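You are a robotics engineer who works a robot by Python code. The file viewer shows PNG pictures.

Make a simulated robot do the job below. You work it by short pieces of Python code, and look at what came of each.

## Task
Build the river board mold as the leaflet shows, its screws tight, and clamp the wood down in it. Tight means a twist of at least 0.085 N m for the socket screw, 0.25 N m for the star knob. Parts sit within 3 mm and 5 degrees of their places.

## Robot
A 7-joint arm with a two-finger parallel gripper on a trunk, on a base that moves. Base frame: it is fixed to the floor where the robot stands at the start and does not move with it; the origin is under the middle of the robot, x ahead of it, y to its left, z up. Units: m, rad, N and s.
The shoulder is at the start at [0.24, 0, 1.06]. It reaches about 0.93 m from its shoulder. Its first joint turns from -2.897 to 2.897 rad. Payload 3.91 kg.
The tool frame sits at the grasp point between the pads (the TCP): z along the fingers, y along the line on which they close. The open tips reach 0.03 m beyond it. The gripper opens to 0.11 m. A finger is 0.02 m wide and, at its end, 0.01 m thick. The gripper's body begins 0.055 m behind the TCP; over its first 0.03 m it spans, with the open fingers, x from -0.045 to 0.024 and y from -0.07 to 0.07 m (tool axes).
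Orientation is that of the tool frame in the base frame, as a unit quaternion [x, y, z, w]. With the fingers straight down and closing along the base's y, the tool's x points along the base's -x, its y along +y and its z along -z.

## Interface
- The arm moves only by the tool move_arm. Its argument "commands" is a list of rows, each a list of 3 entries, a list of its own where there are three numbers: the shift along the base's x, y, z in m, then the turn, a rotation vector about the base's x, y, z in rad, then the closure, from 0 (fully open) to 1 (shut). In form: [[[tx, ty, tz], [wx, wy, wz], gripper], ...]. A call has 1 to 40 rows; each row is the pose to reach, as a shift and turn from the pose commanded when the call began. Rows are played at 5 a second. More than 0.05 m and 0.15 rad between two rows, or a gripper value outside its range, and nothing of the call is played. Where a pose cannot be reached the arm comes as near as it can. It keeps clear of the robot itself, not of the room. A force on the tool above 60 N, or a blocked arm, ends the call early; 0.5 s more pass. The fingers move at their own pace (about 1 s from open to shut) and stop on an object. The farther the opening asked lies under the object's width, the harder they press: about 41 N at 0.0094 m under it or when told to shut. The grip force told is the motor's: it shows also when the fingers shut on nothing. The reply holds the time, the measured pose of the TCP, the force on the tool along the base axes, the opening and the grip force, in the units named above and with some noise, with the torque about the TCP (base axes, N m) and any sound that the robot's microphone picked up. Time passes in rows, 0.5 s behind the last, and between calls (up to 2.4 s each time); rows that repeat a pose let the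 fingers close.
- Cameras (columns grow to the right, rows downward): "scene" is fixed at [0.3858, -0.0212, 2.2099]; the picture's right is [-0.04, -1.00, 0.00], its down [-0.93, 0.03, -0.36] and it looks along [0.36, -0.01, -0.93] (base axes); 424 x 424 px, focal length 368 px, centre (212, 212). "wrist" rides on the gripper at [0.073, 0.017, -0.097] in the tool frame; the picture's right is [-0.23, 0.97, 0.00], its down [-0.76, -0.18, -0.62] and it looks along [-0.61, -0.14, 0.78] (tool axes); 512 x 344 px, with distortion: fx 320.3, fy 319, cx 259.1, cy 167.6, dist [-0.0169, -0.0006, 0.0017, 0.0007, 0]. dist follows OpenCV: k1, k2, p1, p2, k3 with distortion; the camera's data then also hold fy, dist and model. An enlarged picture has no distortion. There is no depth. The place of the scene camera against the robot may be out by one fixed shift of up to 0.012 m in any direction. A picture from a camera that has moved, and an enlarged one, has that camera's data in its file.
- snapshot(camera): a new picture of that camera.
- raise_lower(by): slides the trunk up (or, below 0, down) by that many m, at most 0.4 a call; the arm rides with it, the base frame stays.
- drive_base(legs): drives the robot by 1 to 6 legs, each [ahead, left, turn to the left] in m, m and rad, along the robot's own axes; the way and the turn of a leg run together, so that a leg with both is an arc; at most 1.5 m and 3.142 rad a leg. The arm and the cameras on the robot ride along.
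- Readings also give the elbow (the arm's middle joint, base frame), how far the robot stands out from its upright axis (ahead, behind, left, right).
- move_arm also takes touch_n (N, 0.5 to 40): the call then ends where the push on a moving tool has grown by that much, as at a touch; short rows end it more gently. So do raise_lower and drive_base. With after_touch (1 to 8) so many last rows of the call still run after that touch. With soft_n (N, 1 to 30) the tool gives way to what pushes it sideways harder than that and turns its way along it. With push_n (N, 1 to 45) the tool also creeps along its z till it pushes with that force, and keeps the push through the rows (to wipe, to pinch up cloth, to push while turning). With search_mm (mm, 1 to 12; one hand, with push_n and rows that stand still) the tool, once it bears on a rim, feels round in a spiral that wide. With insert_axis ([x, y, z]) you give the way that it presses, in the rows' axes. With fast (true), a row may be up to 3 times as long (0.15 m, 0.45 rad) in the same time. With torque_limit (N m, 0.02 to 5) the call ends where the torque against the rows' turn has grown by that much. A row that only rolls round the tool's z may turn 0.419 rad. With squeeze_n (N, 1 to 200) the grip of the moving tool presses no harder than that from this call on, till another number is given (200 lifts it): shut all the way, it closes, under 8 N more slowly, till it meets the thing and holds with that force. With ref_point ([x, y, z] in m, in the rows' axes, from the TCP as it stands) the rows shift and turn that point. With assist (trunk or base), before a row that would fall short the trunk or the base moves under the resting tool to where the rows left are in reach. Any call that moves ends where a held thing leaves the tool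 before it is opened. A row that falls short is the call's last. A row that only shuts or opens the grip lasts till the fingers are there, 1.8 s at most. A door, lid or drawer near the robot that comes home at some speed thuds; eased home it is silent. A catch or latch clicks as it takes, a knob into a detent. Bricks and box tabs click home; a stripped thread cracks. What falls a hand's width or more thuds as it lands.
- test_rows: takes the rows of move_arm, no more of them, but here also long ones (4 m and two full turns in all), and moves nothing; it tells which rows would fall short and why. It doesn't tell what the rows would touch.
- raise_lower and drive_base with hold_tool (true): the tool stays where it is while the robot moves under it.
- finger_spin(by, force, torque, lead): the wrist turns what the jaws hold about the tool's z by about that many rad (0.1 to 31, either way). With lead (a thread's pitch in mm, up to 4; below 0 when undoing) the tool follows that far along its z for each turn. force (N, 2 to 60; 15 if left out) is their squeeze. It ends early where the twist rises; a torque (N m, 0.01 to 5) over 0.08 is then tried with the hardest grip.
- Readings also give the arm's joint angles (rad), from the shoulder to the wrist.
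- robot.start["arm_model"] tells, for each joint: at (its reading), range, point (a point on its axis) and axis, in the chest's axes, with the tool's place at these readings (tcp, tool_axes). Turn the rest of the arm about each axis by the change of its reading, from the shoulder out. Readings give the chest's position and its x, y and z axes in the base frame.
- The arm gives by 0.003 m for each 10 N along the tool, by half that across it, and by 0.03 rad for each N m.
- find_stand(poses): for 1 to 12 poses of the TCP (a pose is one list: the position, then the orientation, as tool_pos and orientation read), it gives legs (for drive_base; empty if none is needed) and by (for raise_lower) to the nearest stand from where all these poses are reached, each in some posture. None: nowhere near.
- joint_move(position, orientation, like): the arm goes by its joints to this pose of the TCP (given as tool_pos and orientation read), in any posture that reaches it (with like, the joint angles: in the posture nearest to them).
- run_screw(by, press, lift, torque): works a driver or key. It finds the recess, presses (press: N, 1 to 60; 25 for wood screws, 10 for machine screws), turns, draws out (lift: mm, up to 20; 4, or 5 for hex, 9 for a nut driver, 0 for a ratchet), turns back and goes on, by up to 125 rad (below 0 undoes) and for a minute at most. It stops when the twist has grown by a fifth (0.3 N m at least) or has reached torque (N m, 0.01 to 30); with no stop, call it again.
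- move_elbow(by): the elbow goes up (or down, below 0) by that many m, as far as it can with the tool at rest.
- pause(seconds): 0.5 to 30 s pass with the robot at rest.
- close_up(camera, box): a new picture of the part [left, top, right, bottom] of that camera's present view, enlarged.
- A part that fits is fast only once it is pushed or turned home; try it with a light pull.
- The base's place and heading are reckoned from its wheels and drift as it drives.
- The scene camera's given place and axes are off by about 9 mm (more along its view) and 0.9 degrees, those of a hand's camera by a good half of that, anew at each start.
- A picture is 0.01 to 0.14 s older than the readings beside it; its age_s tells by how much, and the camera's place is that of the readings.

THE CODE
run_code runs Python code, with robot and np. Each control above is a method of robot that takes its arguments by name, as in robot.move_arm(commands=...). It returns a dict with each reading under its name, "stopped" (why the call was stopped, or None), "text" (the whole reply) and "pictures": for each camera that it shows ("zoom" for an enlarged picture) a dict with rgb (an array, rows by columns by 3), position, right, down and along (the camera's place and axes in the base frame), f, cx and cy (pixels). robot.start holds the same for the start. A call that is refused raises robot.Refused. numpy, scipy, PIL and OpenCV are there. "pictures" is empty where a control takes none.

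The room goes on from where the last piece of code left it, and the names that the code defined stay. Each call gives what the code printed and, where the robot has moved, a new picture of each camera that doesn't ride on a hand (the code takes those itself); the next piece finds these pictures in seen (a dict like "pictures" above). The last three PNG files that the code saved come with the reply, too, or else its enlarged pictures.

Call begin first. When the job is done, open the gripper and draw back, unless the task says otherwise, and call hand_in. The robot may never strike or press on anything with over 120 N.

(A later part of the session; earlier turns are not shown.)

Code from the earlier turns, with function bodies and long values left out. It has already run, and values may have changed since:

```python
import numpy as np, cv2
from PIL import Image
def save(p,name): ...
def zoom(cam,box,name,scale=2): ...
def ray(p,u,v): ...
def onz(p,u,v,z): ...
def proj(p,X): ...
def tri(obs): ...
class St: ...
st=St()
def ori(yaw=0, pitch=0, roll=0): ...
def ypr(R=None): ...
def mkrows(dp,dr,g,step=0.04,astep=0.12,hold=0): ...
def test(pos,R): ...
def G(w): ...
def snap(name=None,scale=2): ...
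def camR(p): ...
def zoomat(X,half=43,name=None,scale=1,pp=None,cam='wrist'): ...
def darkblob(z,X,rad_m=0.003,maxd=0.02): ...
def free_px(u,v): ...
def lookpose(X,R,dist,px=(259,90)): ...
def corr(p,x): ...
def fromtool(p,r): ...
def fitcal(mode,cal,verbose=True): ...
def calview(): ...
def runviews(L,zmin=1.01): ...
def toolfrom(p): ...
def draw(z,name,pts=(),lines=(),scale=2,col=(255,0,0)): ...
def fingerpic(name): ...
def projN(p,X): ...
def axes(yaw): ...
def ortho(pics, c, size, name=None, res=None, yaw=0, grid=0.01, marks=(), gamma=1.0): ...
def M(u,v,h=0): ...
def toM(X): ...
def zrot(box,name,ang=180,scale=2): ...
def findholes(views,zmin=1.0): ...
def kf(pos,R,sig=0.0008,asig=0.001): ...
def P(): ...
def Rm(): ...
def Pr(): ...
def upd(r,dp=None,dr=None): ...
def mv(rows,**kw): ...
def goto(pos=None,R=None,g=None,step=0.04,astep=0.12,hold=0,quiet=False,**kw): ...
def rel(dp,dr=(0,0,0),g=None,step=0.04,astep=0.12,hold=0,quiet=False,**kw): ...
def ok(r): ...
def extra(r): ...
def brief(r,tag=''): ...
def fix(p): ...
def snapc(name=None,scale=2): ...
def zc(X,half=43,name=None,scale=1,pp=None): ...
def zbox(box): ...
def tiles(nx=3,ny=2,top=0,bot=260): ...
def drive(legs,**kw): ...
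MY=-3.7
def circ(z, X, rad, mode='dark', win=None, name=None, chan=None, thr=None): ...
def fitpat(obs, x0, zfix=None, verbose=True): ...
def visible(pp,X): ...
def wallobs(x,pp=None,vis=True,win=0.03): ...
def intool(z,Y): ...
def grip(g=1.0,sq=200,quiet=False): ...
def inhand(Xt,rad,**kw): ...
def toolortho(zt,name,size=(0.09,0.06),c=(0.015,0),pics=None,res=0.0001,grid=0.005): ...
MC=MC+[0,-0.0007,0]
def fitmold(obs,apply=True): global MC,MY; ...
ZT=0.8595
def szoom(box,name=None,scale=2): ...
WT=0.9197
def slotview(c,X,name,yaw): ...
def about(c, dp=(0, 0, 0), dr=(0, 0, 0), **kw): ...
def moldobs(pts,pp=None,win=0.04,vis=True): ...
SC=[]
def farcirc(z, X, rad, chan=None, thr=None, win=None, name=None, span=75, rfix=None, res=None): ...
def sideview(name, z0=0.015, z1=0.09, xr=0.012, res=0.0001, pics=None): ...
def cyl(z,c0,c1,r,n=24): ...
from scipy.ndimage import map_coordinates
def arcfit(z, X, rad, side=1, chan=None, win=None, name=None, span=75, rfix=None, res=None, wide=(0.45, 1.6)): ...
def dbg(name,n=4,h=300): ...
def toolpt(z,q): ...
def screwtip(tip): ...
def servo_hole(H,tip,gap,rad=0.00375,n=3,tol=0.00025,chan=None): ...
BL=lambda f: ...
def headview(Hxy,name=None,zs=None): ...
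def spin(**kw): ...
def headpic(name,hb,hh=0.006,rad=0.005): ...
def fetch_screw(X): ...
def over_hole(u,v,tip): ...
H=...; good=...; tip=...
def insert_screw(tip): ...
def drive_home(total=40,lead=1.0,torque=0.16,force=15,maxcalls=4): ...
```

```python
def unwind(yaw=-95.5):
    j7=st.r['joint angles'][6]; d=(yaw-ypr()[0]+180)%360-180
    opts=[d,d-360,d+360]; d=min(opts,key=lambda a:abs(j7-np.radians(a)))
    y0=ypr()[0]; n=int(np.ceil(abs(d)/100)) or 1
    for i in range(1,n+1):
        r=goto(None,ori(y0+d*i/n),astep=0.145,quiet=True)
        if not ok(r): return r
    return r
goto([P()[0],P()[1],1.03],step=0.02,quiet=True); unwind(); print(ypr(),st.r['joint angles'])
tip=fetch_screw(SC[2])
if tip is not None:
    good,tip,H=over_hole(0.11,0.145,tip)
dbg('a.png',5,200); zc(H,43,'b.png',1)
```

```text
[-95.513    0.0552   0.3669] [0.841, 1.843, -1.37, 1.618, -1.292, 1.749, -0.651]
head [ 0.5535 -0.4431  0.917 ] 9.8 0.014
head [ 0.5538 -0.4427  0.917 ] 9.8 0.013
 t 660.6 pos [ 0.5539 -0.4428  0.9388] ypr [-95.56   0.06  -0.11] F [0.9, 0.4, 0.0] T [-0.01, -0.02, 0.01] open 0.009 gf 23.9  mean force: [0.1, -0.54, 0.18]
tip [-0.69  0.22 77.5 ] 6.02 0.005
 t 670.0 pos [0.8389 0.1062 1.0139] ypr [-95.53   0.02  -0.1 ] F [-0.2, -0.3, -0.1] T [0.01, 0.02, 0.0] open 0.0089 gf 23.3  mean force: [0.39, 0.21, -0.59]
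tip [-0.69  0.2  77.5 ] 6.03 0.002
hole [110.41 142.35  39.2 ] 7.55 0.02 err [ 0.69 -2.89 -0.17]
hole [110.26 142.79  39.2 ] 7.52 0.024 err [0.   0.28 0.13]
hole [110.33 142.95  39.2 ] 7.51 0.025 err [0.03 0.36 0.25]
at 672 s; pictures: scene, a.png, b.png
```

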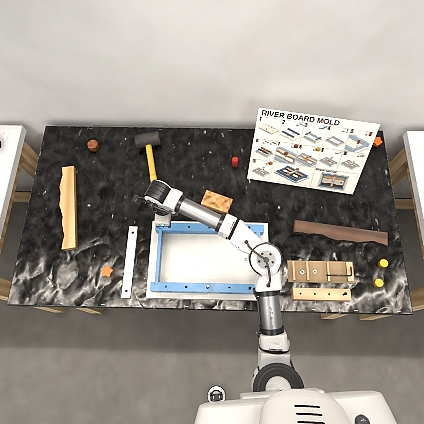

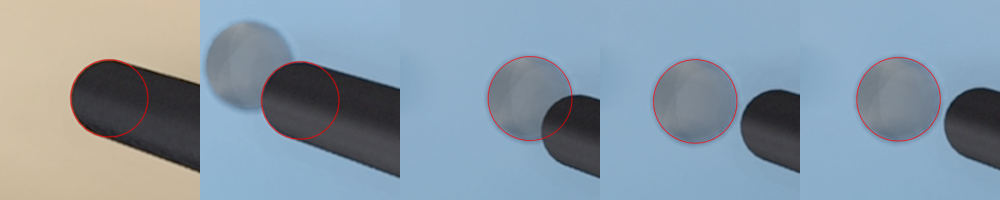

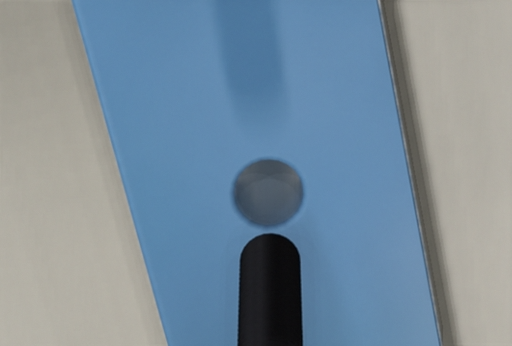

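```python
ins=good and insert_screw(tip)
def center_head(hb=0.0053):
    X=np.r_[P()[:2],WT+hb+0.006]; z=zc(X,43); Y,d,e=arcfit(z,X,0.0049); q=intool(z,Y); print('head in tool',np.round(q*1000,2),round(d*1000,2),round(e*1000,3)); return q,d,e
if ins:
    grip(G(0.02))
    goto([P()[0],P()[1],0.956],step=0.002,hold=3)
    q,d,e=center_head()
headpic('a.png',0.0053)
```

```text
t 675.8 pos [0.8389 0.1031 0.9879] ypr [-95.58   0.02  -0.14] F [-0.4, 0.0, 0.5] T [0.0, 0.03, -0.03] open 0.0089 gf 23.5  mean force: [-0.77, 0.2, -0.09]
 t 678.2 pos [0.839  0.1033 0.9616] ypr [-95.59   0.02  -0.15] F [0.7, -0.1, -0.4] T [0.03, -0.03, 0.03] open 0.0089 gf 23.6  mean force: [0.32, -0.19, -0.07]
 t 681.0 pos [0.8387 0.1034 0.952 ] ypr [-95.56   0.02  -0.15] F [0.5, 0.0, -0.3] T [0.03, -0.01, -0.01] open 0.0089 gf 23.2  mean force: [0.32, 0.24, -0.01]
 t 682.2 pos [0.8387 0.1034 0.952 ] ypr [-95.56   0.02  -0.15] F [0.4, 0.2, -0.8] T [0.04, 0.04, -0.01] open 0.0198 gf 0.0  mean force: [-0.28, -0.04, 0.15]
 t 683.5 pos [0.8385 0.1037 0.9557] ypr [-95.54   0.01  -0.16] F [-0.3, 0.0, -0.3] T [0.01, 0.0, 0.0] open 0.0198 gf 0.0  mean force: [0.1, 0.1, 0.26]
head in tool [-0.38  1.4  24.58] 9.59 0.007
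at 684 s; pictures: scene, a.png
```

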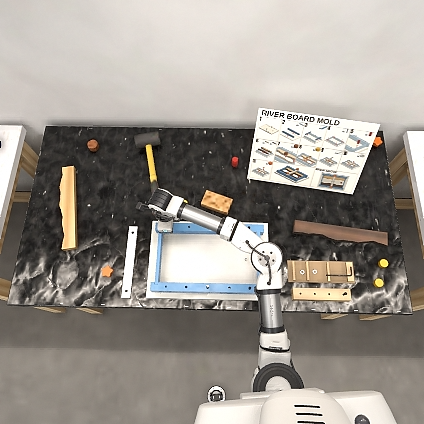

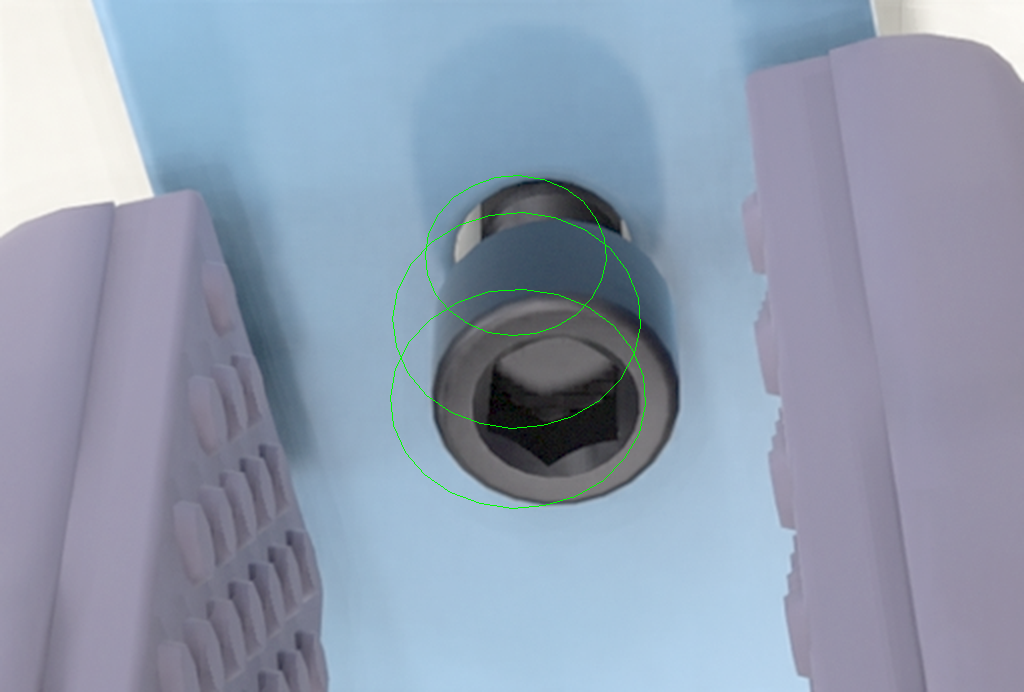

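```python
def center_loop(hb=0.0053):
    for i in range(4):
        q,d,e=center_head(hb)
        if e>0.00006: return False
        if np.linalg.norm(q[:2])<0.0004: return True
        rel(Rm().apply([q[0],q[1],0])*[1,1,0],hold=2,quiet=True)
    return True
if center_loop(): r=drive_home()
headpic('a.png',0.0)
```

```text
head in tool [-0.37  1.39 24.58] 9.59 0.005
head in tool [-0.18  0.36 25.29] 9.57 0.005
head in tool [-0.1  -0.69 25.31] 9.57 0.01
head in tool [-0.81  0.33 25.2 ] 9.61 0.007
 t 754.5 pos [0.8396 0.1042 0.9523] ypr [83.35  0.06  0.41] F [-0.1, 0.2, 0.6] T [-0.02, 0.01, -0.02] open 0.0165 gf 0.1  mean force: [0.02, -0.17, 0.13] | fingers rolled: 21.991 | strokes: 8
 t 826.0 pos [0.8382 0.1023 0.9504] ypr [171.97   0.86  -0.86] F [0.5, 0.2, 0.1] T [-0.02, -0.02, 0.0] open 0.0162 gf 0.1 STOP mean force: [0.21, -0.11, -0.01] | fingers rolled: 13.701 | strokes: 8 | stopped: it turns too hard, or the strokes slip, at about 0.14 N m
rolled 35.692
at 826 s; pictures: scene, a.png
```

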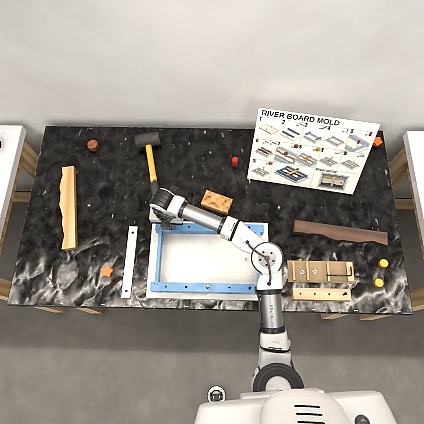

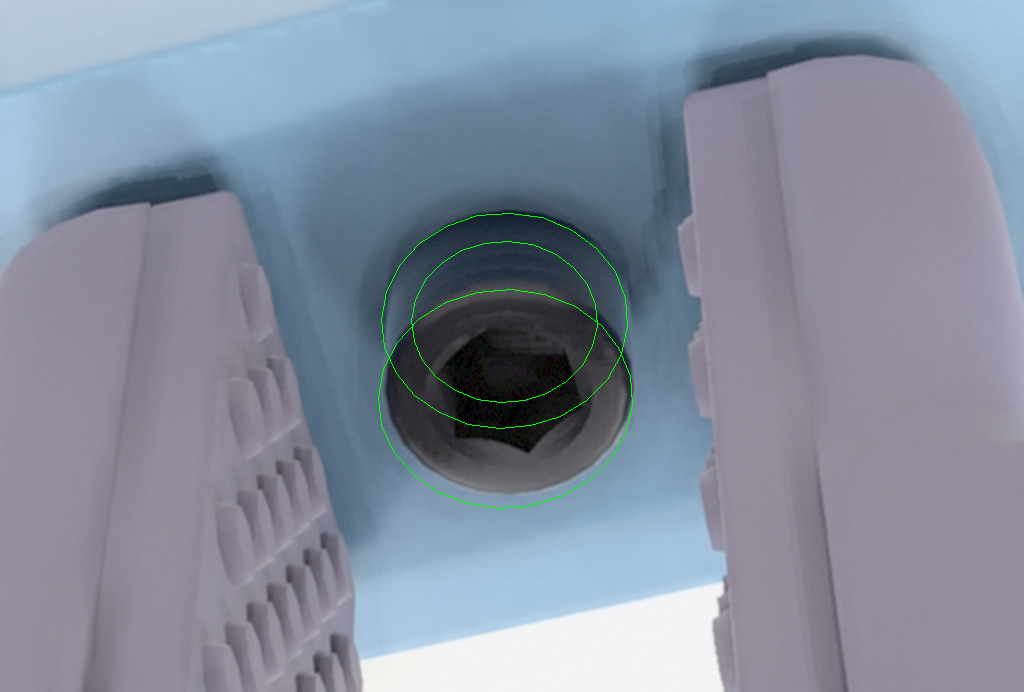

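```python
goto([P()[0],P()[1],1.03],step=0.02,quiet=True); unwind(); print(ypr(),st.r['joint angles'])
tip=fetch_screw(SC[3]); ins=False
if tip is not None:
    good,tip,H=over_hole(-0.11,0.144,tip)
    ins=good and insert_screw(tip)
dbg('b.png',5,200)
if ins:
    grip(G(0.02))
    goto([P()[0],P()[1],0.9565],step=0.002,hold=3)
    q,d,e=center_head()
headpic('a.png',0.0053)
```

```text
[-95.1509  -0.0685  -0.0749] [0.108, 1.874, -1.525, 1.147, -1.309, 1.735, -0.422]
head [ 0.5492 -0.4925  0.917 ] 9.78 0.012
head [ 0.5493 -0.4932  0.917 ] 9.8 0.013
 t 841.3 pos [ 0.5494 -0.493   0.9389] ypr [-95.32   0.    -0.04] F [-0.1, 0.3, 0.4] T [-0.01, -0.03, 0.0] open 0.0092 gf 23.2  mean force: [0.03, 0.19, 0.05]
tip [ 0.21 -0.89 77.5 ] 6.01 0.001
 t 850.8 pos [0.6214 0.1243 1.0136] ypr [-95.59   0.03   0.  ] F [0.6, 0.1, -0.6] T [0.01, -0.01, 0.01] open 0.0092 gf 23.2  mean force: [-0.3, -0.2, 0.0]
tip [ 0.2  -0.88 77.5 ] 6.03 0.003
hole [-110.09  144.47   39.2 ] 7.67 0.018 err [-0.65  1.21  0.51]
hole [-110.34  144.21   39.2 ] 7.65 0.016 err [-0.72  0.24  0.41]
hole [-110.45  144.21   39.2 ] 7.66 0.015 err [0.25 0.05 0.25]
 t 856.0 pos [0.6209 0.1247 0.9958] ypr [-95.68   0.    -0.  ] F [0.2, -0.3, 0.7] T [-0.03, 0.04, 0.0] open 0.0092 gf 22.9 STOP stopped in row 5: the force on the tool changed by as much as was asked; the commanded pose now lies on the row's line, as far along as the tool got
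at 856 s; pictures: scene, b.png, a.png
```

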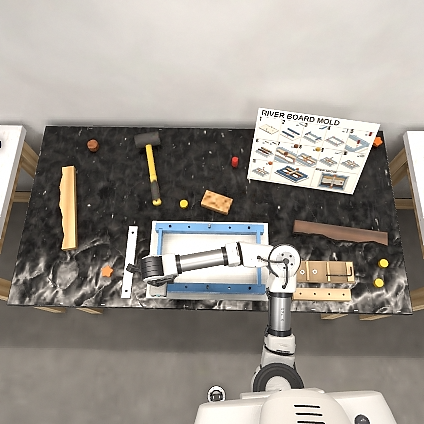

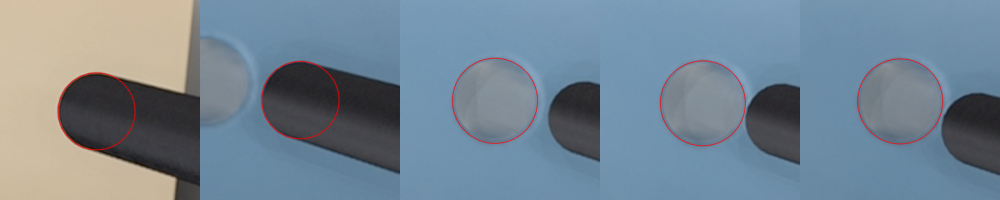

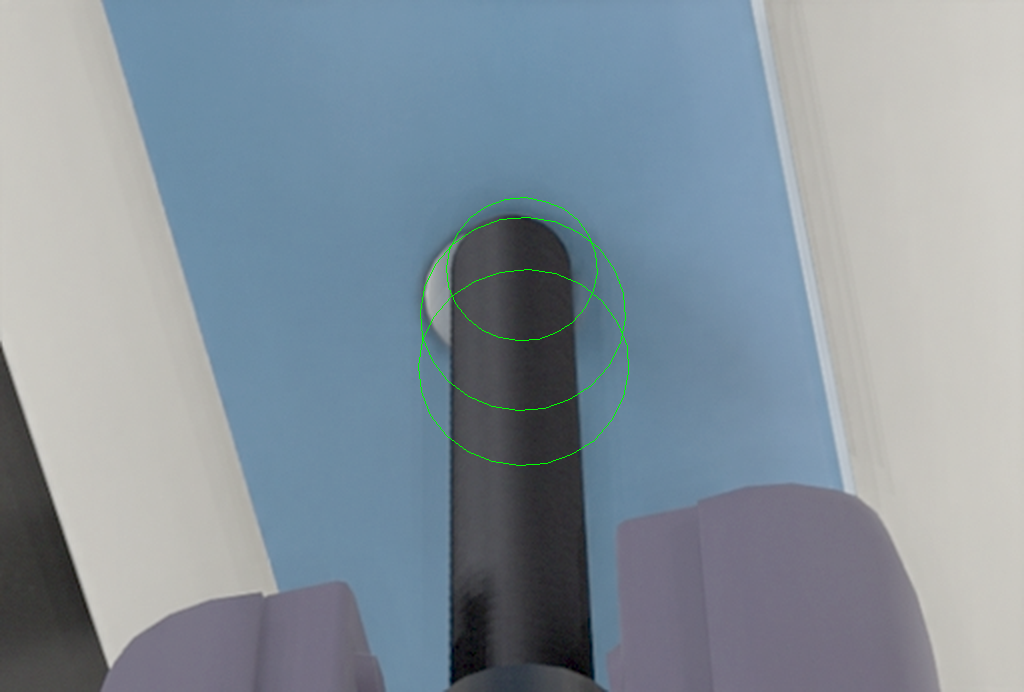

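```python
z=zc(np.r_[P()[:2],WT+0.0053+0.003],43)
a=onz(z,501/2-.25,295/2-.25,WT); b=onz(z,511/2-.25,273/2-.25,WT); d=a-b; print(d*1000)
rel([0,0,0.002],hold=1,quiet=True); rel([d[0],d[1],0],hold=2,quiet=True)
z=zc(H,43); ortho(z,H,(0.02,0.02),'b.png',yaw=MY,grid=0.002,res=0.00005)
r=rel([0,0,-0.010],step=0.001,hold=2,touch_n=2.5)
ins=False
if ok(r):
    r=goto([P()[0],P()[1],0.9615],step=0.003,hold=2,touch_n=3)
    if ok(r):
        r=goto([P()[0],P()[1],0.9520],step=0.001,hold=3,touch_n=3); ins=P()[2]<0.956
if ins:
    grip(G(0.02))
    goto([P()[0],P()[1],0.9565],step=0.002,hold=3)
    q,d,e=center_head()
headpic('a.png',0.0053)
```

```text
[-0.8369 -0.9346  0.    ]
 t 859.7 pos [0.6204 0.1245 0.988 ] ypr [-95.72   0.05  -0.  ] F [0.5, -0.8, -1.0] T [0.04, -0.01, -0.02] open 0.0092 gf 23.3  mean force: [0.0, 0.12, 0.15]
 t 862.1 pos [0.62   0.1247 0.9616] ypr [-95.71   0.08   0.  ] F [0.4, 0.8, 0.3] T [-0.01, 0.02, 0.03] open 0.0092 gf 23.1  mean force: [-0.54, 0.1, -0.37]
 t 864.9 pos [0.62   0.1245 0.9517] ypr [-95.7    0.11   0.  ] F [1.0, -0.8, -1.4] T [0.0, -0.04, 0.02] open 0.0091 gf 23.6  mean force: [1.59, -0.79, -0.6]
 t 866.1 pos [0.6198 0.1244 0.9515] ypr [-95.69   0.13   0.01] F [0.1, -0.2, -0.4] T [0.02, 0.01, -0.01] open 0.0198 gf 0.1  mean force: [0.47, -0.13, -0.03]
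 t 867.4 pos [0.6197 0.1243 0.9564] ypr [-95.69   0.11   0.03] F [-0.8, 1.3, -0.1] T [0.01, -0.01, 0.0] open 0.0198 gf 0.1  mean force: [-0.01, -0.05, 0.16]
head in tool [-0.05  0.36 25.58] 9.56 0.023
at 867 s; pictures: scene, b.png, a.png
```

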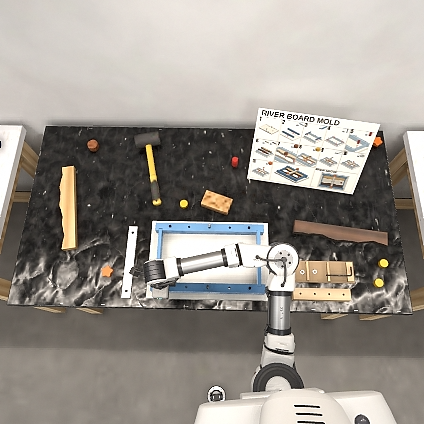

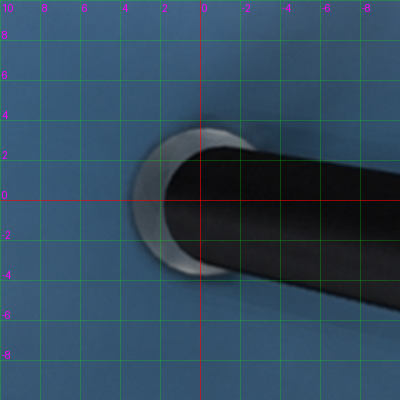

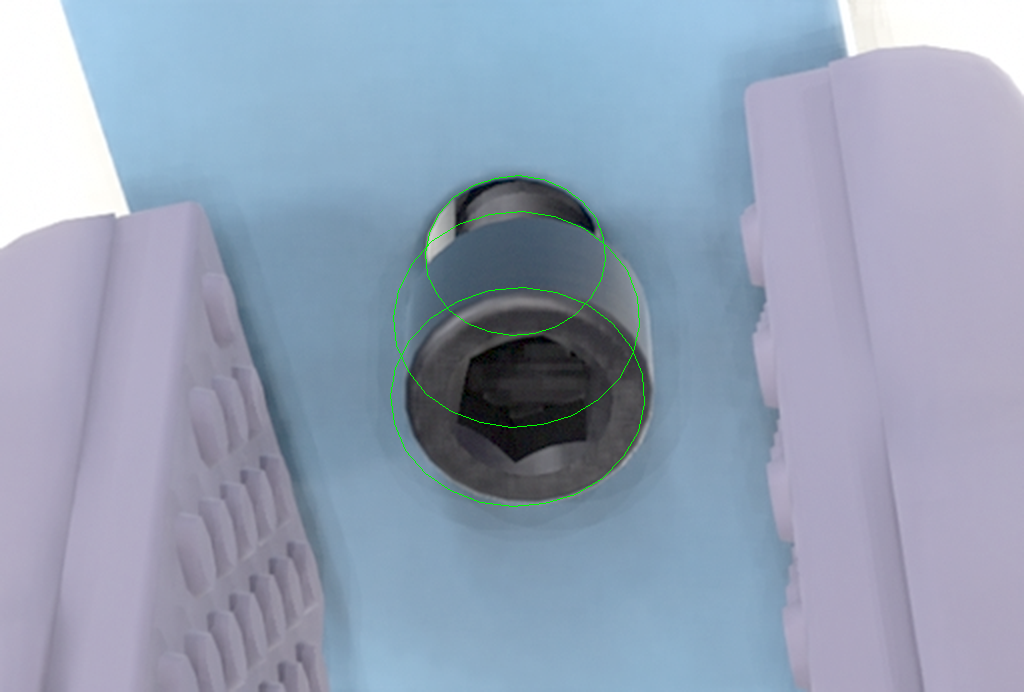

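```python
r=drive_home()
headpic('a.png',0.0)
```

```text
t 934.5 pos [0.6206 0.1244 0.952 ] ypr [124.21   0.88  -0.44] F [0.7, -1.0, 0.4] T [-0.01, 0.02, 0.02] open 0.0164 gf 0.1  mean force: [0.14, 0.12, 0.02] | fingers rolled: 21.293 | strokes: 8
 t 996.7 pos [0.6197 0.1234 0.9529] ypr [-168.98   -0.1    -1.03] F [0.4, 0.5, -0.9] T [-0.02, -0.01, -0.02] open 0.0153 gf 0.1 STOP mean force: [0.15, 0.18, -0.03] | fingers rolled: 11.222 | strokes: 7 | stopped: the twist at the wrist rose to the torque asked for
rolled 32.515
at 997 s; pictures: scene, a.png
```

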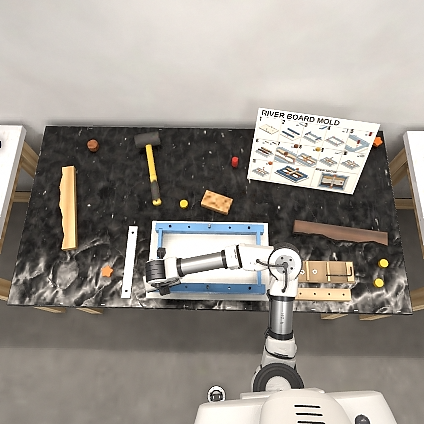

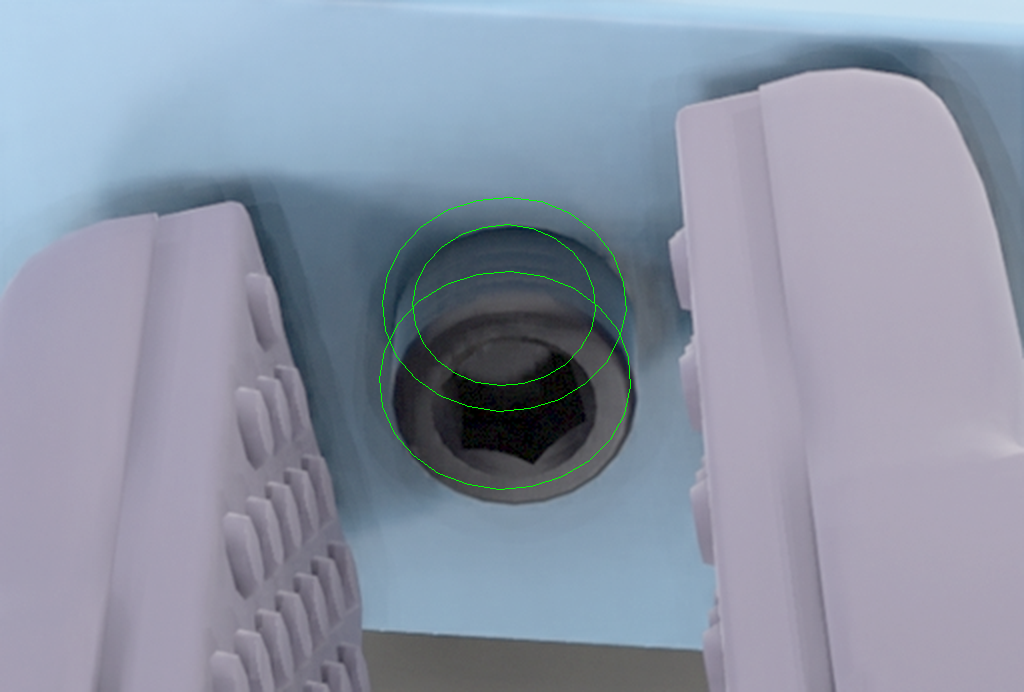

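```python
def hexpic(X,name=None):
    z=zc(X,43); Y,d,e=arcfit(z,X,0.0049); o=ortho(z,Y,(0.012,0.012),res=0.00003); return (255*(o/255.)**0.45).astype(np.uint8)
def meanT(n=6):
    T=[]
    for i in range(n): r=upd(robot.pause(seconds=0.5)); T.append(r['torque'][2])
    return np.mean(T)
def twist_test():
    X=np.r_[P()[:2],WT+0.006]; a=hexpic(X); t0=meanT()
    grip(1.0,200,True); out=[]
    for i in range(8):
        r=rel([0,0,0],[0,0,-0.03],astep=0.01,quiet=True); out.append(r['torque'][2])
    t1=meanT(4); print('rest',round(t0,3),'turning',out,'after',round(t1,3),r['contact_force'],r['gripper_force'],r['opening'])
    grip(G(0.018),200,True); rel([0,0,0],[0,0,0.24],hold=2,quiet=True); b=hexpic(X); return np.hstack([a,b])
goto([P()[0],P()[1],0.9518],ori(ypr()[0]),g=G(0.018),hold=2)
center_loop(0.0)
Image.fromarray(twist_test()).save('a.png')
```

```text
t 997.4 pos [0.6207 0.1236 0.9512] ypr [-169.09    0.06   -0.12] F [0.2, 0.1, 0.5] T [0.02, -0.03, -0.01] open 0.0206 gf 0.0  mean force: [0.24, -0.28, -0.26]
head in tool [-1.2  -0.12 25.74] 9.62 0.007
head in tool [ 0.77 -0.27 25.51] 9.59 0.006
head in tool [-0.01 -0.42 25.36] 9.57 0.005
head in tool [ 0.53  0.83 25.55] 9.58 0.007
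rest 0.002 turning [0.04, 0.07, 0.12, 0.08, 0.11, 0.13, 0.09, 0.04] after 0.03 [-1.1, 0.8, 1.4] 41.2 0.0084
at 1016 s; pictures: scene, a.png
```

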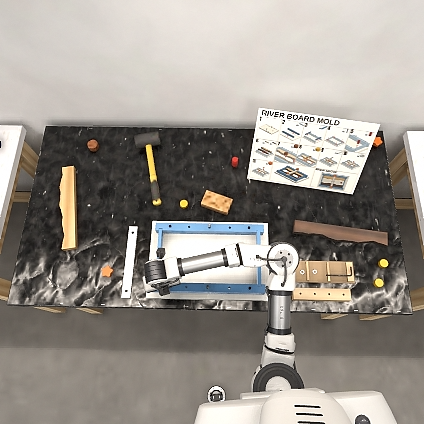

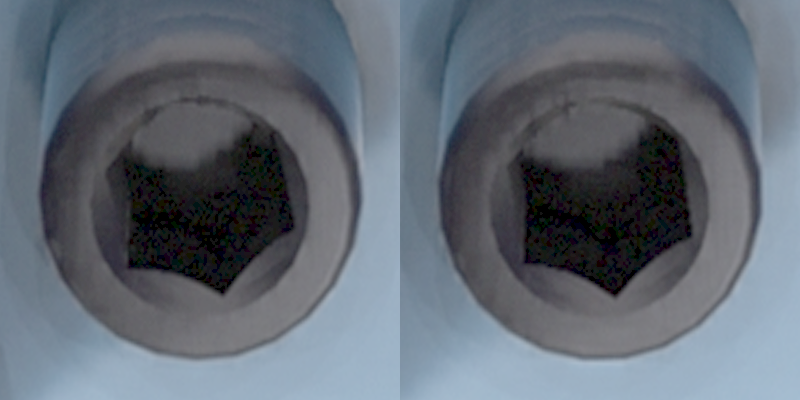

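```python
def hexangle(o):
    g=cv2.GaussianBlur(o.astype(float).mean(2),(0,0),2); c=o.shape[0]/2
    an=np.radians(np.arange(0,360,0.5)); rr=np.arange(70,112,2.)
    return np.array([map_coordinates(g,[c-r*np.cos(an),c+r*np.sin(an)],order=1) for r in rr])
def twist2(ang=0.5,astep=0.05):
    X=np.r_[P()[:2],WT+0.006]; a=hexpic(X)
    grip(1.0,200,True); out=[]
    r=rel([0,0,0],[0,0,-ang],astep=astep,quiet=True); print('T',r['torque'],'F',r['contact_force'])
    grip(G(0.018),200,True); rel([0,0,0],[0,0,ang],hold=2,quiet=True); b=hexpic(X); return a,b
a,b=twist2(); a2,b2=twist2()
r=spin(by=3,force=60,torque=0.3,lead=0.01)
c=hexpic(np.r_[P()[:2],WT+0.006])
Image.fromarray(np.hstack([a,b,b2,c])).resize((1200,300)).save('a.png')
```

```text
T [-0.04, 0.01, 0.1] F [0.2, 2.2, -0.5]
T [0.05, 0.02, 0.15] F [-0.5, 1.2, 2.3]
 t 1044.4 pos [0.6196 0.1243 0.9501] ypr [138.78   0.4   -0.09] F [-0.3, 0.2, 0.1] T [0.0, -0.03, 0.03] open 0.0157 gf 0.1  mean force: [0.18, 0.06, -0.23] | fingers rolled: 3.002 | strokes: 2
at 1044 s; pictures: scene, a.png
```

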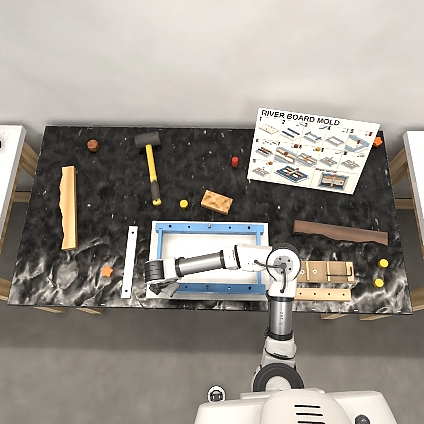

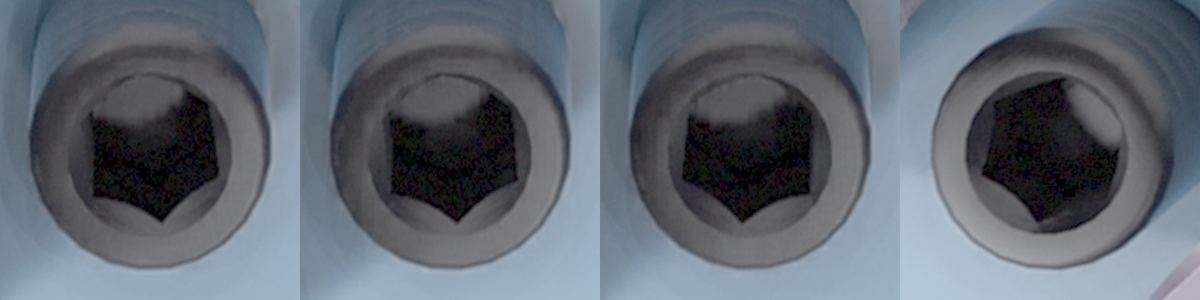

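```python
def retighten(u,v):
    goto([P()[0],P()[1],1.01],step=0.02,quiet=True); unwind(-60)
    X=M(u,v,WT+0.006-MC[2]); goto([X[0],X[1],1.01],ori(-60),g=G(0.022),quiet=True); goto([X[0],X[1],0.965],step=0.015,hold=2,quiet=True)
    q,d,e=center_head(0.0); rel(Rm().apply([q[0],q[1],0])*[1,1,0],quiet=True)
    r=goto([P()[0],P()[1],0.9516],step=0.004,hold=2,quiet=True,touch_n=3)
    for i in range(2):
        q,d,e=center_head(0.0)
        if np.linalg.norm(q[:2])>0.0005: rel(0.7*Rm().apply([q[0],q[1],0])*[1,1,0],hold=2,quiet=True)
        else: break
    ims=[hexpic(np.r_[P()[:2],WT+0.006])]
    for i in range(2):
        r=spin(by=3,force=60,torque=0.3,lead=0.01); ims.append(hexpic(np.r_[P()[:2],WT+0.006]))
    return np.hstack(ims)
rows=[retighten(0.11,0.143),retighten(0.1094,-0.1465),retighten(-0.1106,-0.146)]
Image.fromarray(np.vstack(rows)).resize((840,840)).save('a.png')
```

```text
head in tool [-0.67  0.57 39.2 ] 9.64 0.007
head in tool [-0.05 -0.49 26.39] 9.55 0.006
 t 1065.4 pos [0.8391 0.1035 0.9528] ypr [127.69  -0.1   -0.05] F [0.3, -0.2, -0.8] T [-0.02, -0.02, 0.04] open 0.015 gf 0.0  mean force: [-0.05, 0.21, -0.16] | fingers rolled: 3.002 | strokes: 2
 t 1088.2 pos [0.839  0.1036 0.9529] ypr [136.31  -0.11  -0.04] F [0.2, 0.5, 0.3] T [-0.01, 0.0, 0.0] open 0.0155 gf 0.0  mean force: [-0.03, -0.1, -0.09] | fingers rolled: 3.002 | strokes: 3
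head in tool [-0.74 -1.16 39.31] 9.64 0.009
head in tool [-0.1  -0.06 26.39] 9.55 0.006
 t 1107.7 pos [ 0.8099 -0.1846  0.953 ] ypr [128.05  -0.1   -0.05] F [0.1, 0.3, 0.2] T [-0.01, -0.03, 0.03] open 0.0158 gf 0.1  mean force: [-0.04, 0.38, -0.23] | fingers rolled: 3.002 | strokes: 2
 t 1122.5 pos [ 0.81   -0.1845  0.9529] ypr [76.19  0.02 -0.16] F [0.7, 0.0, 0.2] T [0.0, -0.03, -0.06] open 0.0154 gf 0.1  mean force: [-0.05, 0.13, -0.09] | fingers rolled: 3.002 | strokes: 2
head in tool [-0.87  0.14 39.3 ] 9.55 0.002
head in tool [ 1.18 -1.15 25.97] 9.52 0.005
head in tool [ 0.48 -0.33 26.23] 9.52 0.002
 t 1156.2 pos [ 0.5914 -0.1639  0.9535] ypr [-111.76    0.09   -0.06] F [0.0, 0.0, -0.7] T [0.0, 0.01, 0.0] open 0.0165 gf 0.1  mean force: [0.12, 0.46, -0.11] | fingers rolled: 3.002 | strokes: 3
 t 1172.9 pos [ 0.5917 -0.1641  0.9534] ypr [-163.56    0.11   -0.02] F [-0.5, 0.0, 0.3] T [0.01, 0.03, 0.04] open 0.0155 gf 0.0  mean force: [-0.22, 0.03, -0.04] | fingers rolled: 3.002 | strokes: 3
at 1173 s; pictures: scene, a.png
```

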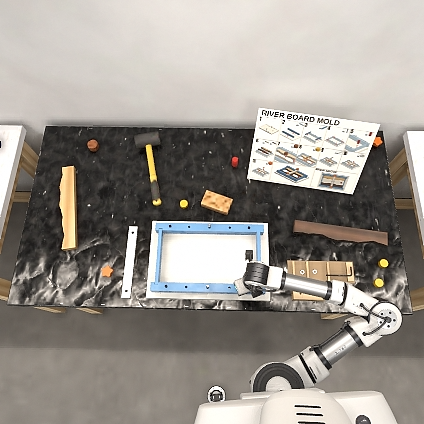

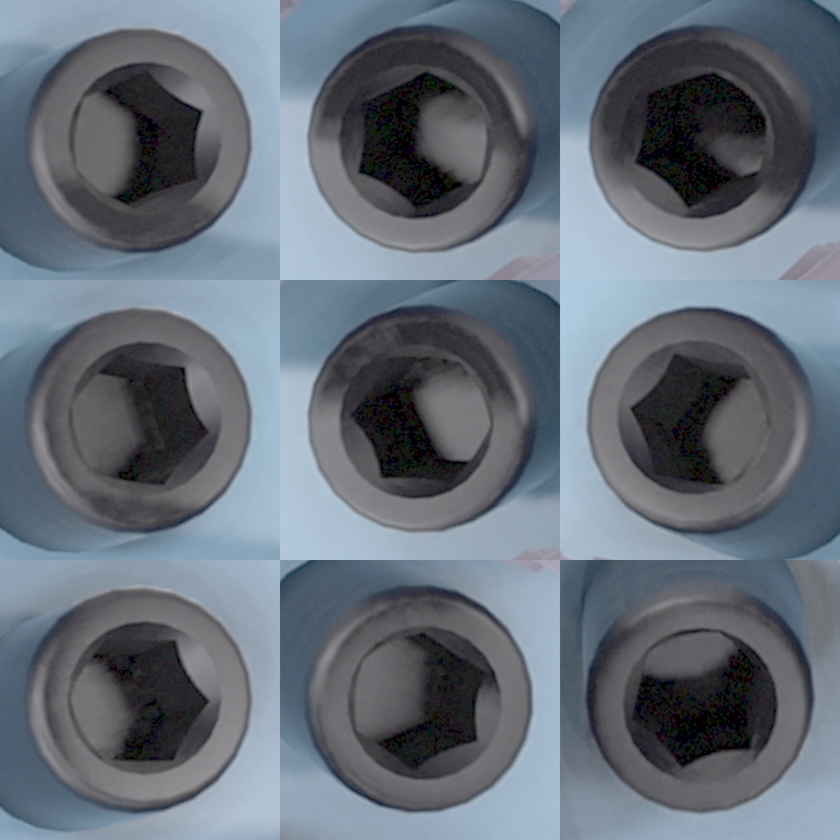

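```python
goto([P()[0],P()[1],1.01],step=0.02,quiet=True)
SCR=[(-0.11,-0.145),(0.11,-0.145),(0.11,0.145),(-0.11,0.145)]; meas={s:[] for s in SCR}
for yaw,order in((-185.5,SCR),(-5.5,SCR[::-1])):
    unwind(yaw) if yaw<-100 else (unwind(-95),unwind(yaw))
    for u,v in order:
        sg=np.sign(v); R=ori(yaw); X=M(u,sg*0.11,WT-MC[2]); fw=axes(yaw)[0]
        r=goto(X-0.04*fw+[0,0,0.085],R,g=0,hold=2,quiet=True)
        pp=snapc(); A=M(u,v,WT+0.006-MC[2]); B=M(u,sg*0.075,WT-MC[2])
        za=zc(A,43,pp=pp); Ya,da,ea=arcfit(za,A,0.0048,chan=BL,rfix=0.0048,span=110,wide=(0.3,1.8)); zb=zc(B,43,pp=pp); Yb,db,eb=arcfit(zb,B,0.0045,span=180,chan=BL,wide=(0.3,1.8))
        d=toM(Ya)-toM(Yb); t=(toM(Ya)-toM(za['position'])); t=t[0]/-t[2]
        meas[(u,v)].append((d[0],t)); print((u,v),yaw,np.round(d[:2]*1000,2),round(t,2),round(ea*1000,3),round(eb*1000,3))
for s,((d1,t1),(d2,t2)) in meas.items(): print(s,'head top over wall mm',round(6+(d1-d2)/(t1-t2)*1000,2))
dbg('a.png',8,140)
```

```text
(-0.11, -0.145) -185.5 [  0.12 -70.48] -0.65 0.019 0.036
(0.11, -0.145) -185.5 [ -0.07 -70.27] -0.64 0.013 0.027
(0.11, 0.145) -185.5 [ 0.35 69.97] -0.65 0.02 0.025
(-0.11, 0.145) -185.5 [ 0.98 69.71] -0.64 0.021 0.055
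(-0.11, 0.145) -5.5 [ 0.32 70.1 ] 0.65 0.02 0.027
(0.11, 0.145) -5.5 [ 0.15 69.94] 0.65 0.016 0.004
(0.11, -0.145) -5.5 [ -0.31 -69.74] 0.63 0.022 0.015
(-0.11, -0.145) -5.5 [ -0.14 -70.31] 0.64 0.019 0.023
(-0.11, -0.145) head top over wall mm 5.8
(0.11, -0.145) head top over wall mm 5.81
(0.11, 0.145) head top over wall mm 5.84
(-0.11, 0.145) head top over wall mm 5.48
at 1193 s; pictures: scene, a.png
```

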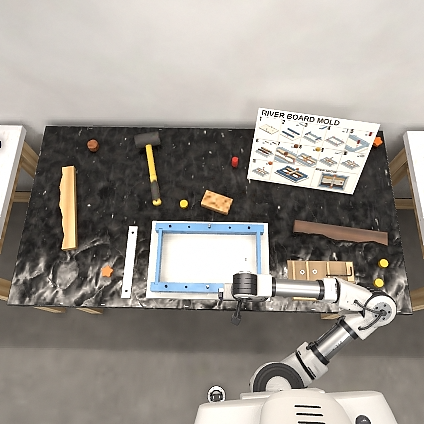

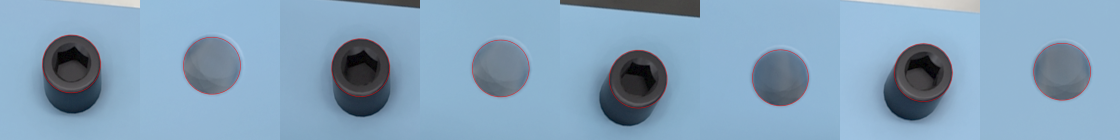

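```python
goto([0.68,-0.10,1.08],ori(-50),quiet=True)
drive([[0.125,0.13,0]])
R=ori(-50,10); print(test([0.98,-0.03,1.06],R))
goto([0.98,-0.03,1.06],R,hold=3)
pA=snapc('a.png'); tA=tiles()
R=ori(-95,15); print(test([1.07,0.0,1.04],R))
goto([1.07,0.0,1.04],R,hold=3)
pB=snapc('b.png'); tB=tiles(); print(st.r['elbow'])
```

```text
t 1196.7 pos [0.8031 0.026  1.079 ] ypr [-49.9    0.15  -0.06] F [0.4, 0.2, 0.3] T [0.0, 0.01, 0.0] open 0.1099 gf 0.1  
base [0.175, -0.0554, -0.011] chest [0.3138, -0.0569, 1.0601] elbow [0.6349, -0.2904, 1.2219]
every row is in reach
 t 1198.4 pos [ 0.9811 -0.0301  1.0586] ypr [-50.14   9.92   0.03] F [-0.7, 0.0, -0.5] T [0.02, -0.03, -0.01] open 0.1099 gf 0.1  mean force: [1.14, 0.2, -0.36]
every row is in reach
 t 1200.5 pos [1.07   0.0001 1.0404] ypr [-94.89  15.03   0.04] F [0.1, 0.0, -0.2] T [0.02, -0.02, -0.02] open 0.1099 gf 0.1  mean force: [0.53, 0.27, 0.17]
[0.7536, -0.1029, 1.1796]
at 1201 s; pictures: scene, a.png, b.png
```

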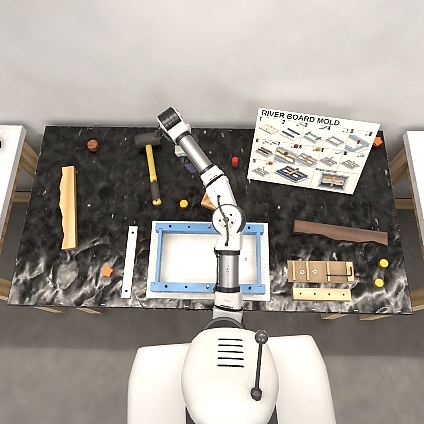

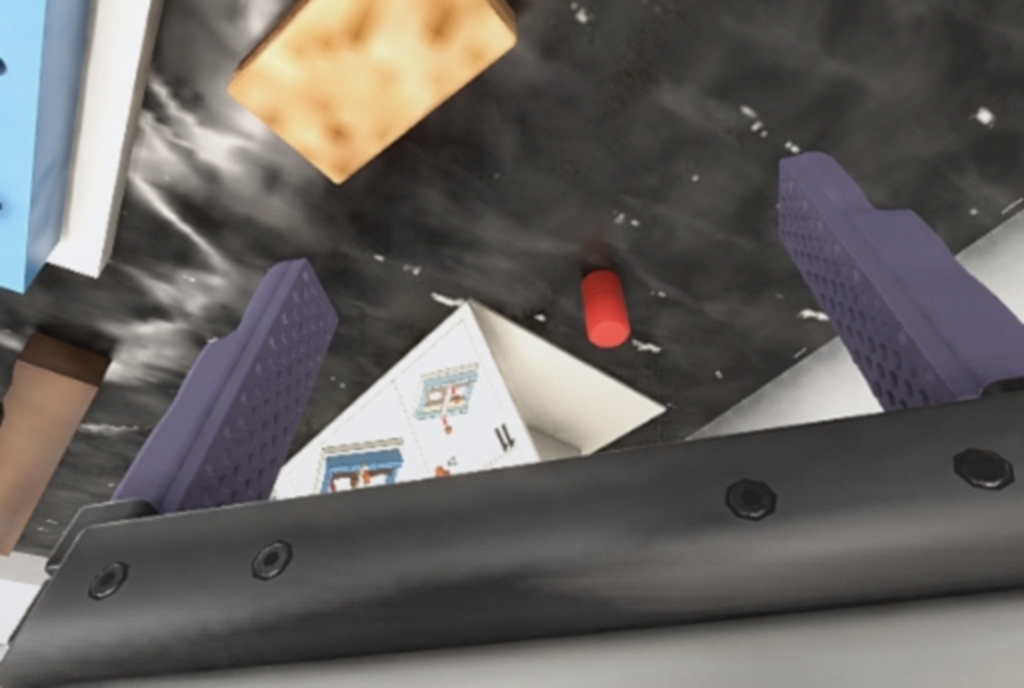

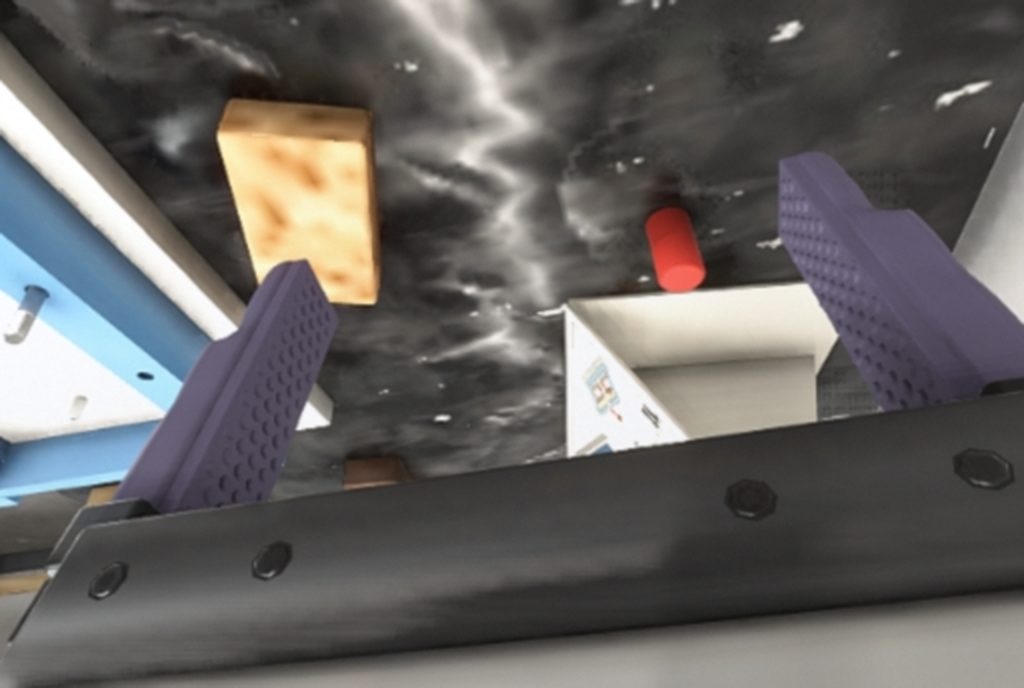

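```python
h=lambda a:(a[0]/2-.25,a[1]/2-.25)
PT,e=tri([(pA,*h((608,333))),(pB,*h((683,277)))]); print('plug top',PT,e)
LC,e=tri([(pA,*h((468,301))),(pB,*h((568,301)))]); print('leaflet corner',LC,e)
print('stand back corner',onz(pA,*h((665,409)),ZT))
# the sloping edge as the crossing of two planes
def plane(p,a,b):
    o,d1=ray(p,*h(a)); _,d2=ray(p,*h(b)); return np.cross(d1,d2)
d=np.cross(plane(pA,(468,301),(540,460)),plane(pB,(568,301),(690,439))); d=d/d[2]; print('edge per z',d)
for zz in (0.9,0.95,1.0,1.05,1.1,1.14): print(LC+d*(zz-LC[2]))
RED=lambda f:f[...,0]-f[...,1]
z=zc(PT,43); Y,dd,e=arcfit(z,PT,0.012,chan=RED); print(Y,dd,e)
B=np.r_[Y[:2],ZT]; Yb,db,e=arcfit(z,B,0.012,side=-1,chan=RED); print(Yb,db,e); dbg('a.png',2)
```

```text
plug top [ 1.1083 -0.169   0.8996] [0.0002, 0.0002]
leaflet corner [ 1.0383 -0.2138  0.8609] [0.0011, 0.0011]
stand back corner [ 1.2258 -0.2627  0.8595]
edge per z [ 0.5204 -0.096   1.    ]
[ 1.0587 -0.2175  0.9   ]
[ 1.0847 -0.2223  0.95  ]
[ 1.1107 -0.2271  1.    ]
[ 1.1367 -0.2319  1.05  ]
[ 1.1628 -0.2367  1.1   ]
[ 1.1836 -0.2406  1.14  ]
[ 1.1079 -0.1703  0.8996] 0.021896467734481225 4.777900297428159e-05
[ 1.1067 -0.1846  0.8595] 0.041368008439355536 0.0007990650585306218
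at 1201 s; pictures: a.png
```

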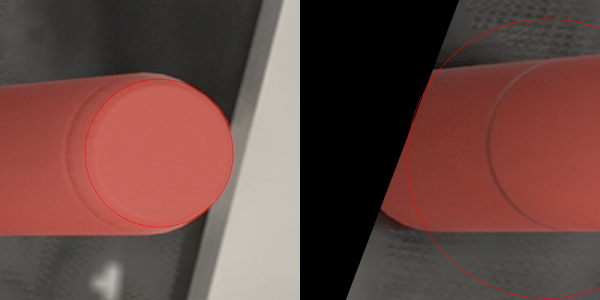

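```python
R=ori(-85,20); cpt=np.array([0,0,0.015]); PT=np.array([1.1081,-0.1695,0.8996])
T=PT-[0,0,0.012]-R.apply(cpt); ax=R.apply([0,0,1])
print(test(T,R))
goto(T-0.10*ax,R,g=G(0.05),hold=1,touch_n=6,step=0.03)
r=goto(T-0.055*ax,R,hold=3,touch_n=5); print(st.r['elbow'])
pp=snapc('b.png')
z=zc(PT,60); Y,dd,e=arcfit(z,PT,0.011,chan=RED,span=60); print(Y,dd,e)
B=np.r_[Y[:2],ZT]; z=zc(B,60); Yb,db,e=arcfit(z,B,0.012,side=-1,chan=RED); print(Yb,db,e); dbg('a.png',2)
```

```text
every row is in reach
 t 1206.6 pos [ 1.1046 -0.1308  0.9954] ypr [-85.    19.93  -0.1 ] F [-0.6, -0.1, -0.7] T [-0.01, -0.03, -0.01] open 0.0499 gf 0.0  
 t 1209.3 pos [ 1.1057 -0.1454  0.9534] ypr [-85.    20.02   0.04] F [0.0, -0.1, -0.4] T [-0.01, 0.01, 0.04] open 0.0499 gf 0.1  mean force: [0.3, -0.21, -0.34]
[0.7497, -0.1682, 1.1382]
[ 1.1075 -0.1718  0.8996] 0.021567178869851836 2.2650474178079226e-05
[ 1.1076 -0.1696  0.8595] 0.023969652208953435 1.9613101139784637e-05
at 1209 s; pictures: scene, b.png, a.png
```

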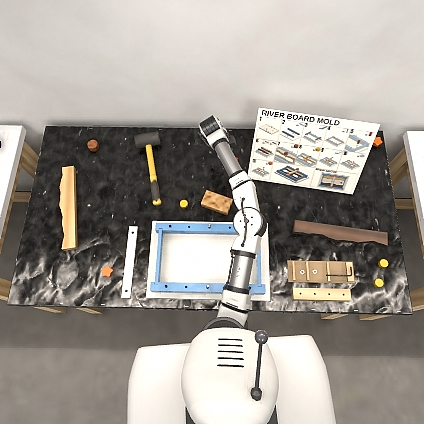

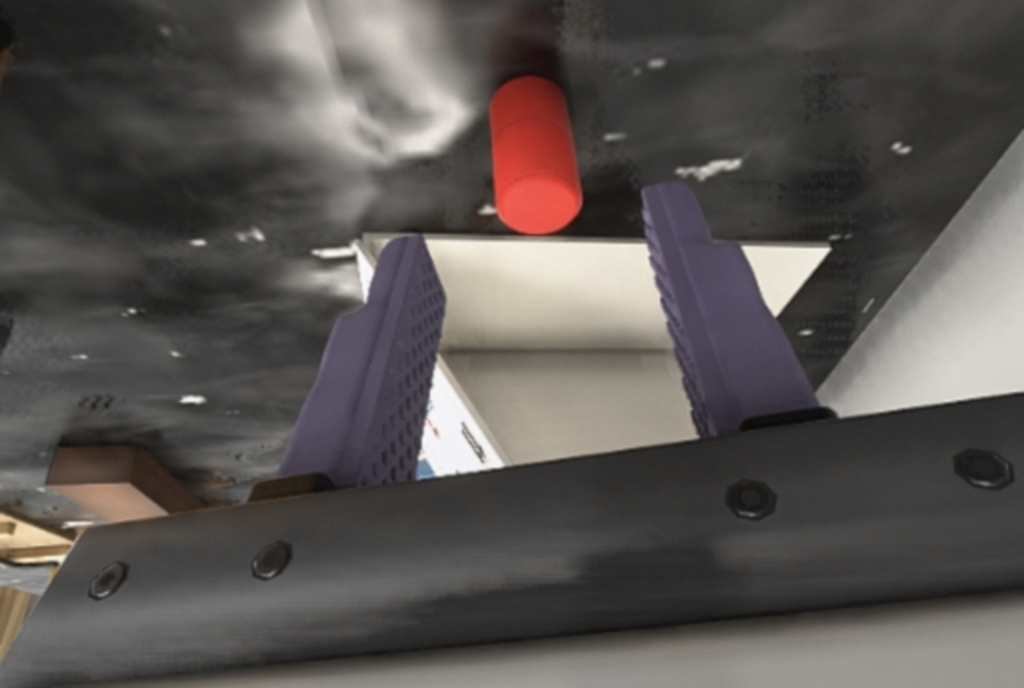

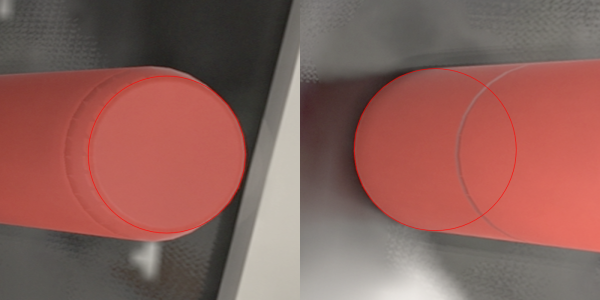

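```python
PB=Yb.copy(); T=PB+[0,0,0.029]-R.apply(cpt)
r=goto(T,R,step=0.01,hold=2,touch_n=3)
if ok(r):
    grip(1.0,6); grip(1.0,25)
    z=zc(PB,80); Yb,db,e=arcfit(z,PB,0.012,side=-1,chan=RED); pb=intool(z,Yb); print(pb,db,e)
    rel(-0.02*ax*[0,0,1],step=0.005,quiet=True); rel([-0.02,0.04,0.10],step=0.02,hold=2)
    pp=snapc('b.png'); z=zc(toolpt(pp,pb),80); Yb,db,e=arcfit(z,toolpt(z,pb),0.012,side=-1,chan=RED); print(intool(z,Yb),db,e); dbg('a.png',2)
```

```text
t 1212.0 pos [ 1.1071 -0.1642  0.9028] ypr [-85.    20.02   0.03] F [-0.7, 0.1, -0.2] T [0.0, 0.01, -0.01] open 0.0499 gf 0.1  mean force: [-0.04, -0.09, -0.15]
 t 1217.2 pos [ 1.107  -0.1641  0.9029] ypr [-85.    20.03   0.05] F [0.5, 0.2, -0.6] T [0.01, 0.01, -0.02] open 0.0234 gf 4.7  mean force: [-0.02, -0.09, -0.06]
 t 1217.9 pos [ 1.1069 -0.164   0.903 ] ypr [-85.    20.04   0.07] F [-1.0, 0.2, 0.3] T [-0.01, 0.03, -0.02] open 0.0229 gf 22.7  mean force: [0.03, 0.16, 0.04]
[0.0099 0.0001 0.0428] 0.024076171748241525 2.8883652849123727e-05
 t 1220.9 pos [ 1.0874 -0.1243  1.022 ] ypr [-85.04  20.05   0.04] F [-0.8, -0.4, 0.5] T [0.01, -0.02, 0.02] open 0.0229 gf 22.0  mean force: [0.26, -0.06, 0.3]
[0.01   0.0001 0.0427] 0.023790934992222058 4.192681731178852e-05
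at 1221 s; pictures: scene, b.png, a.png
```

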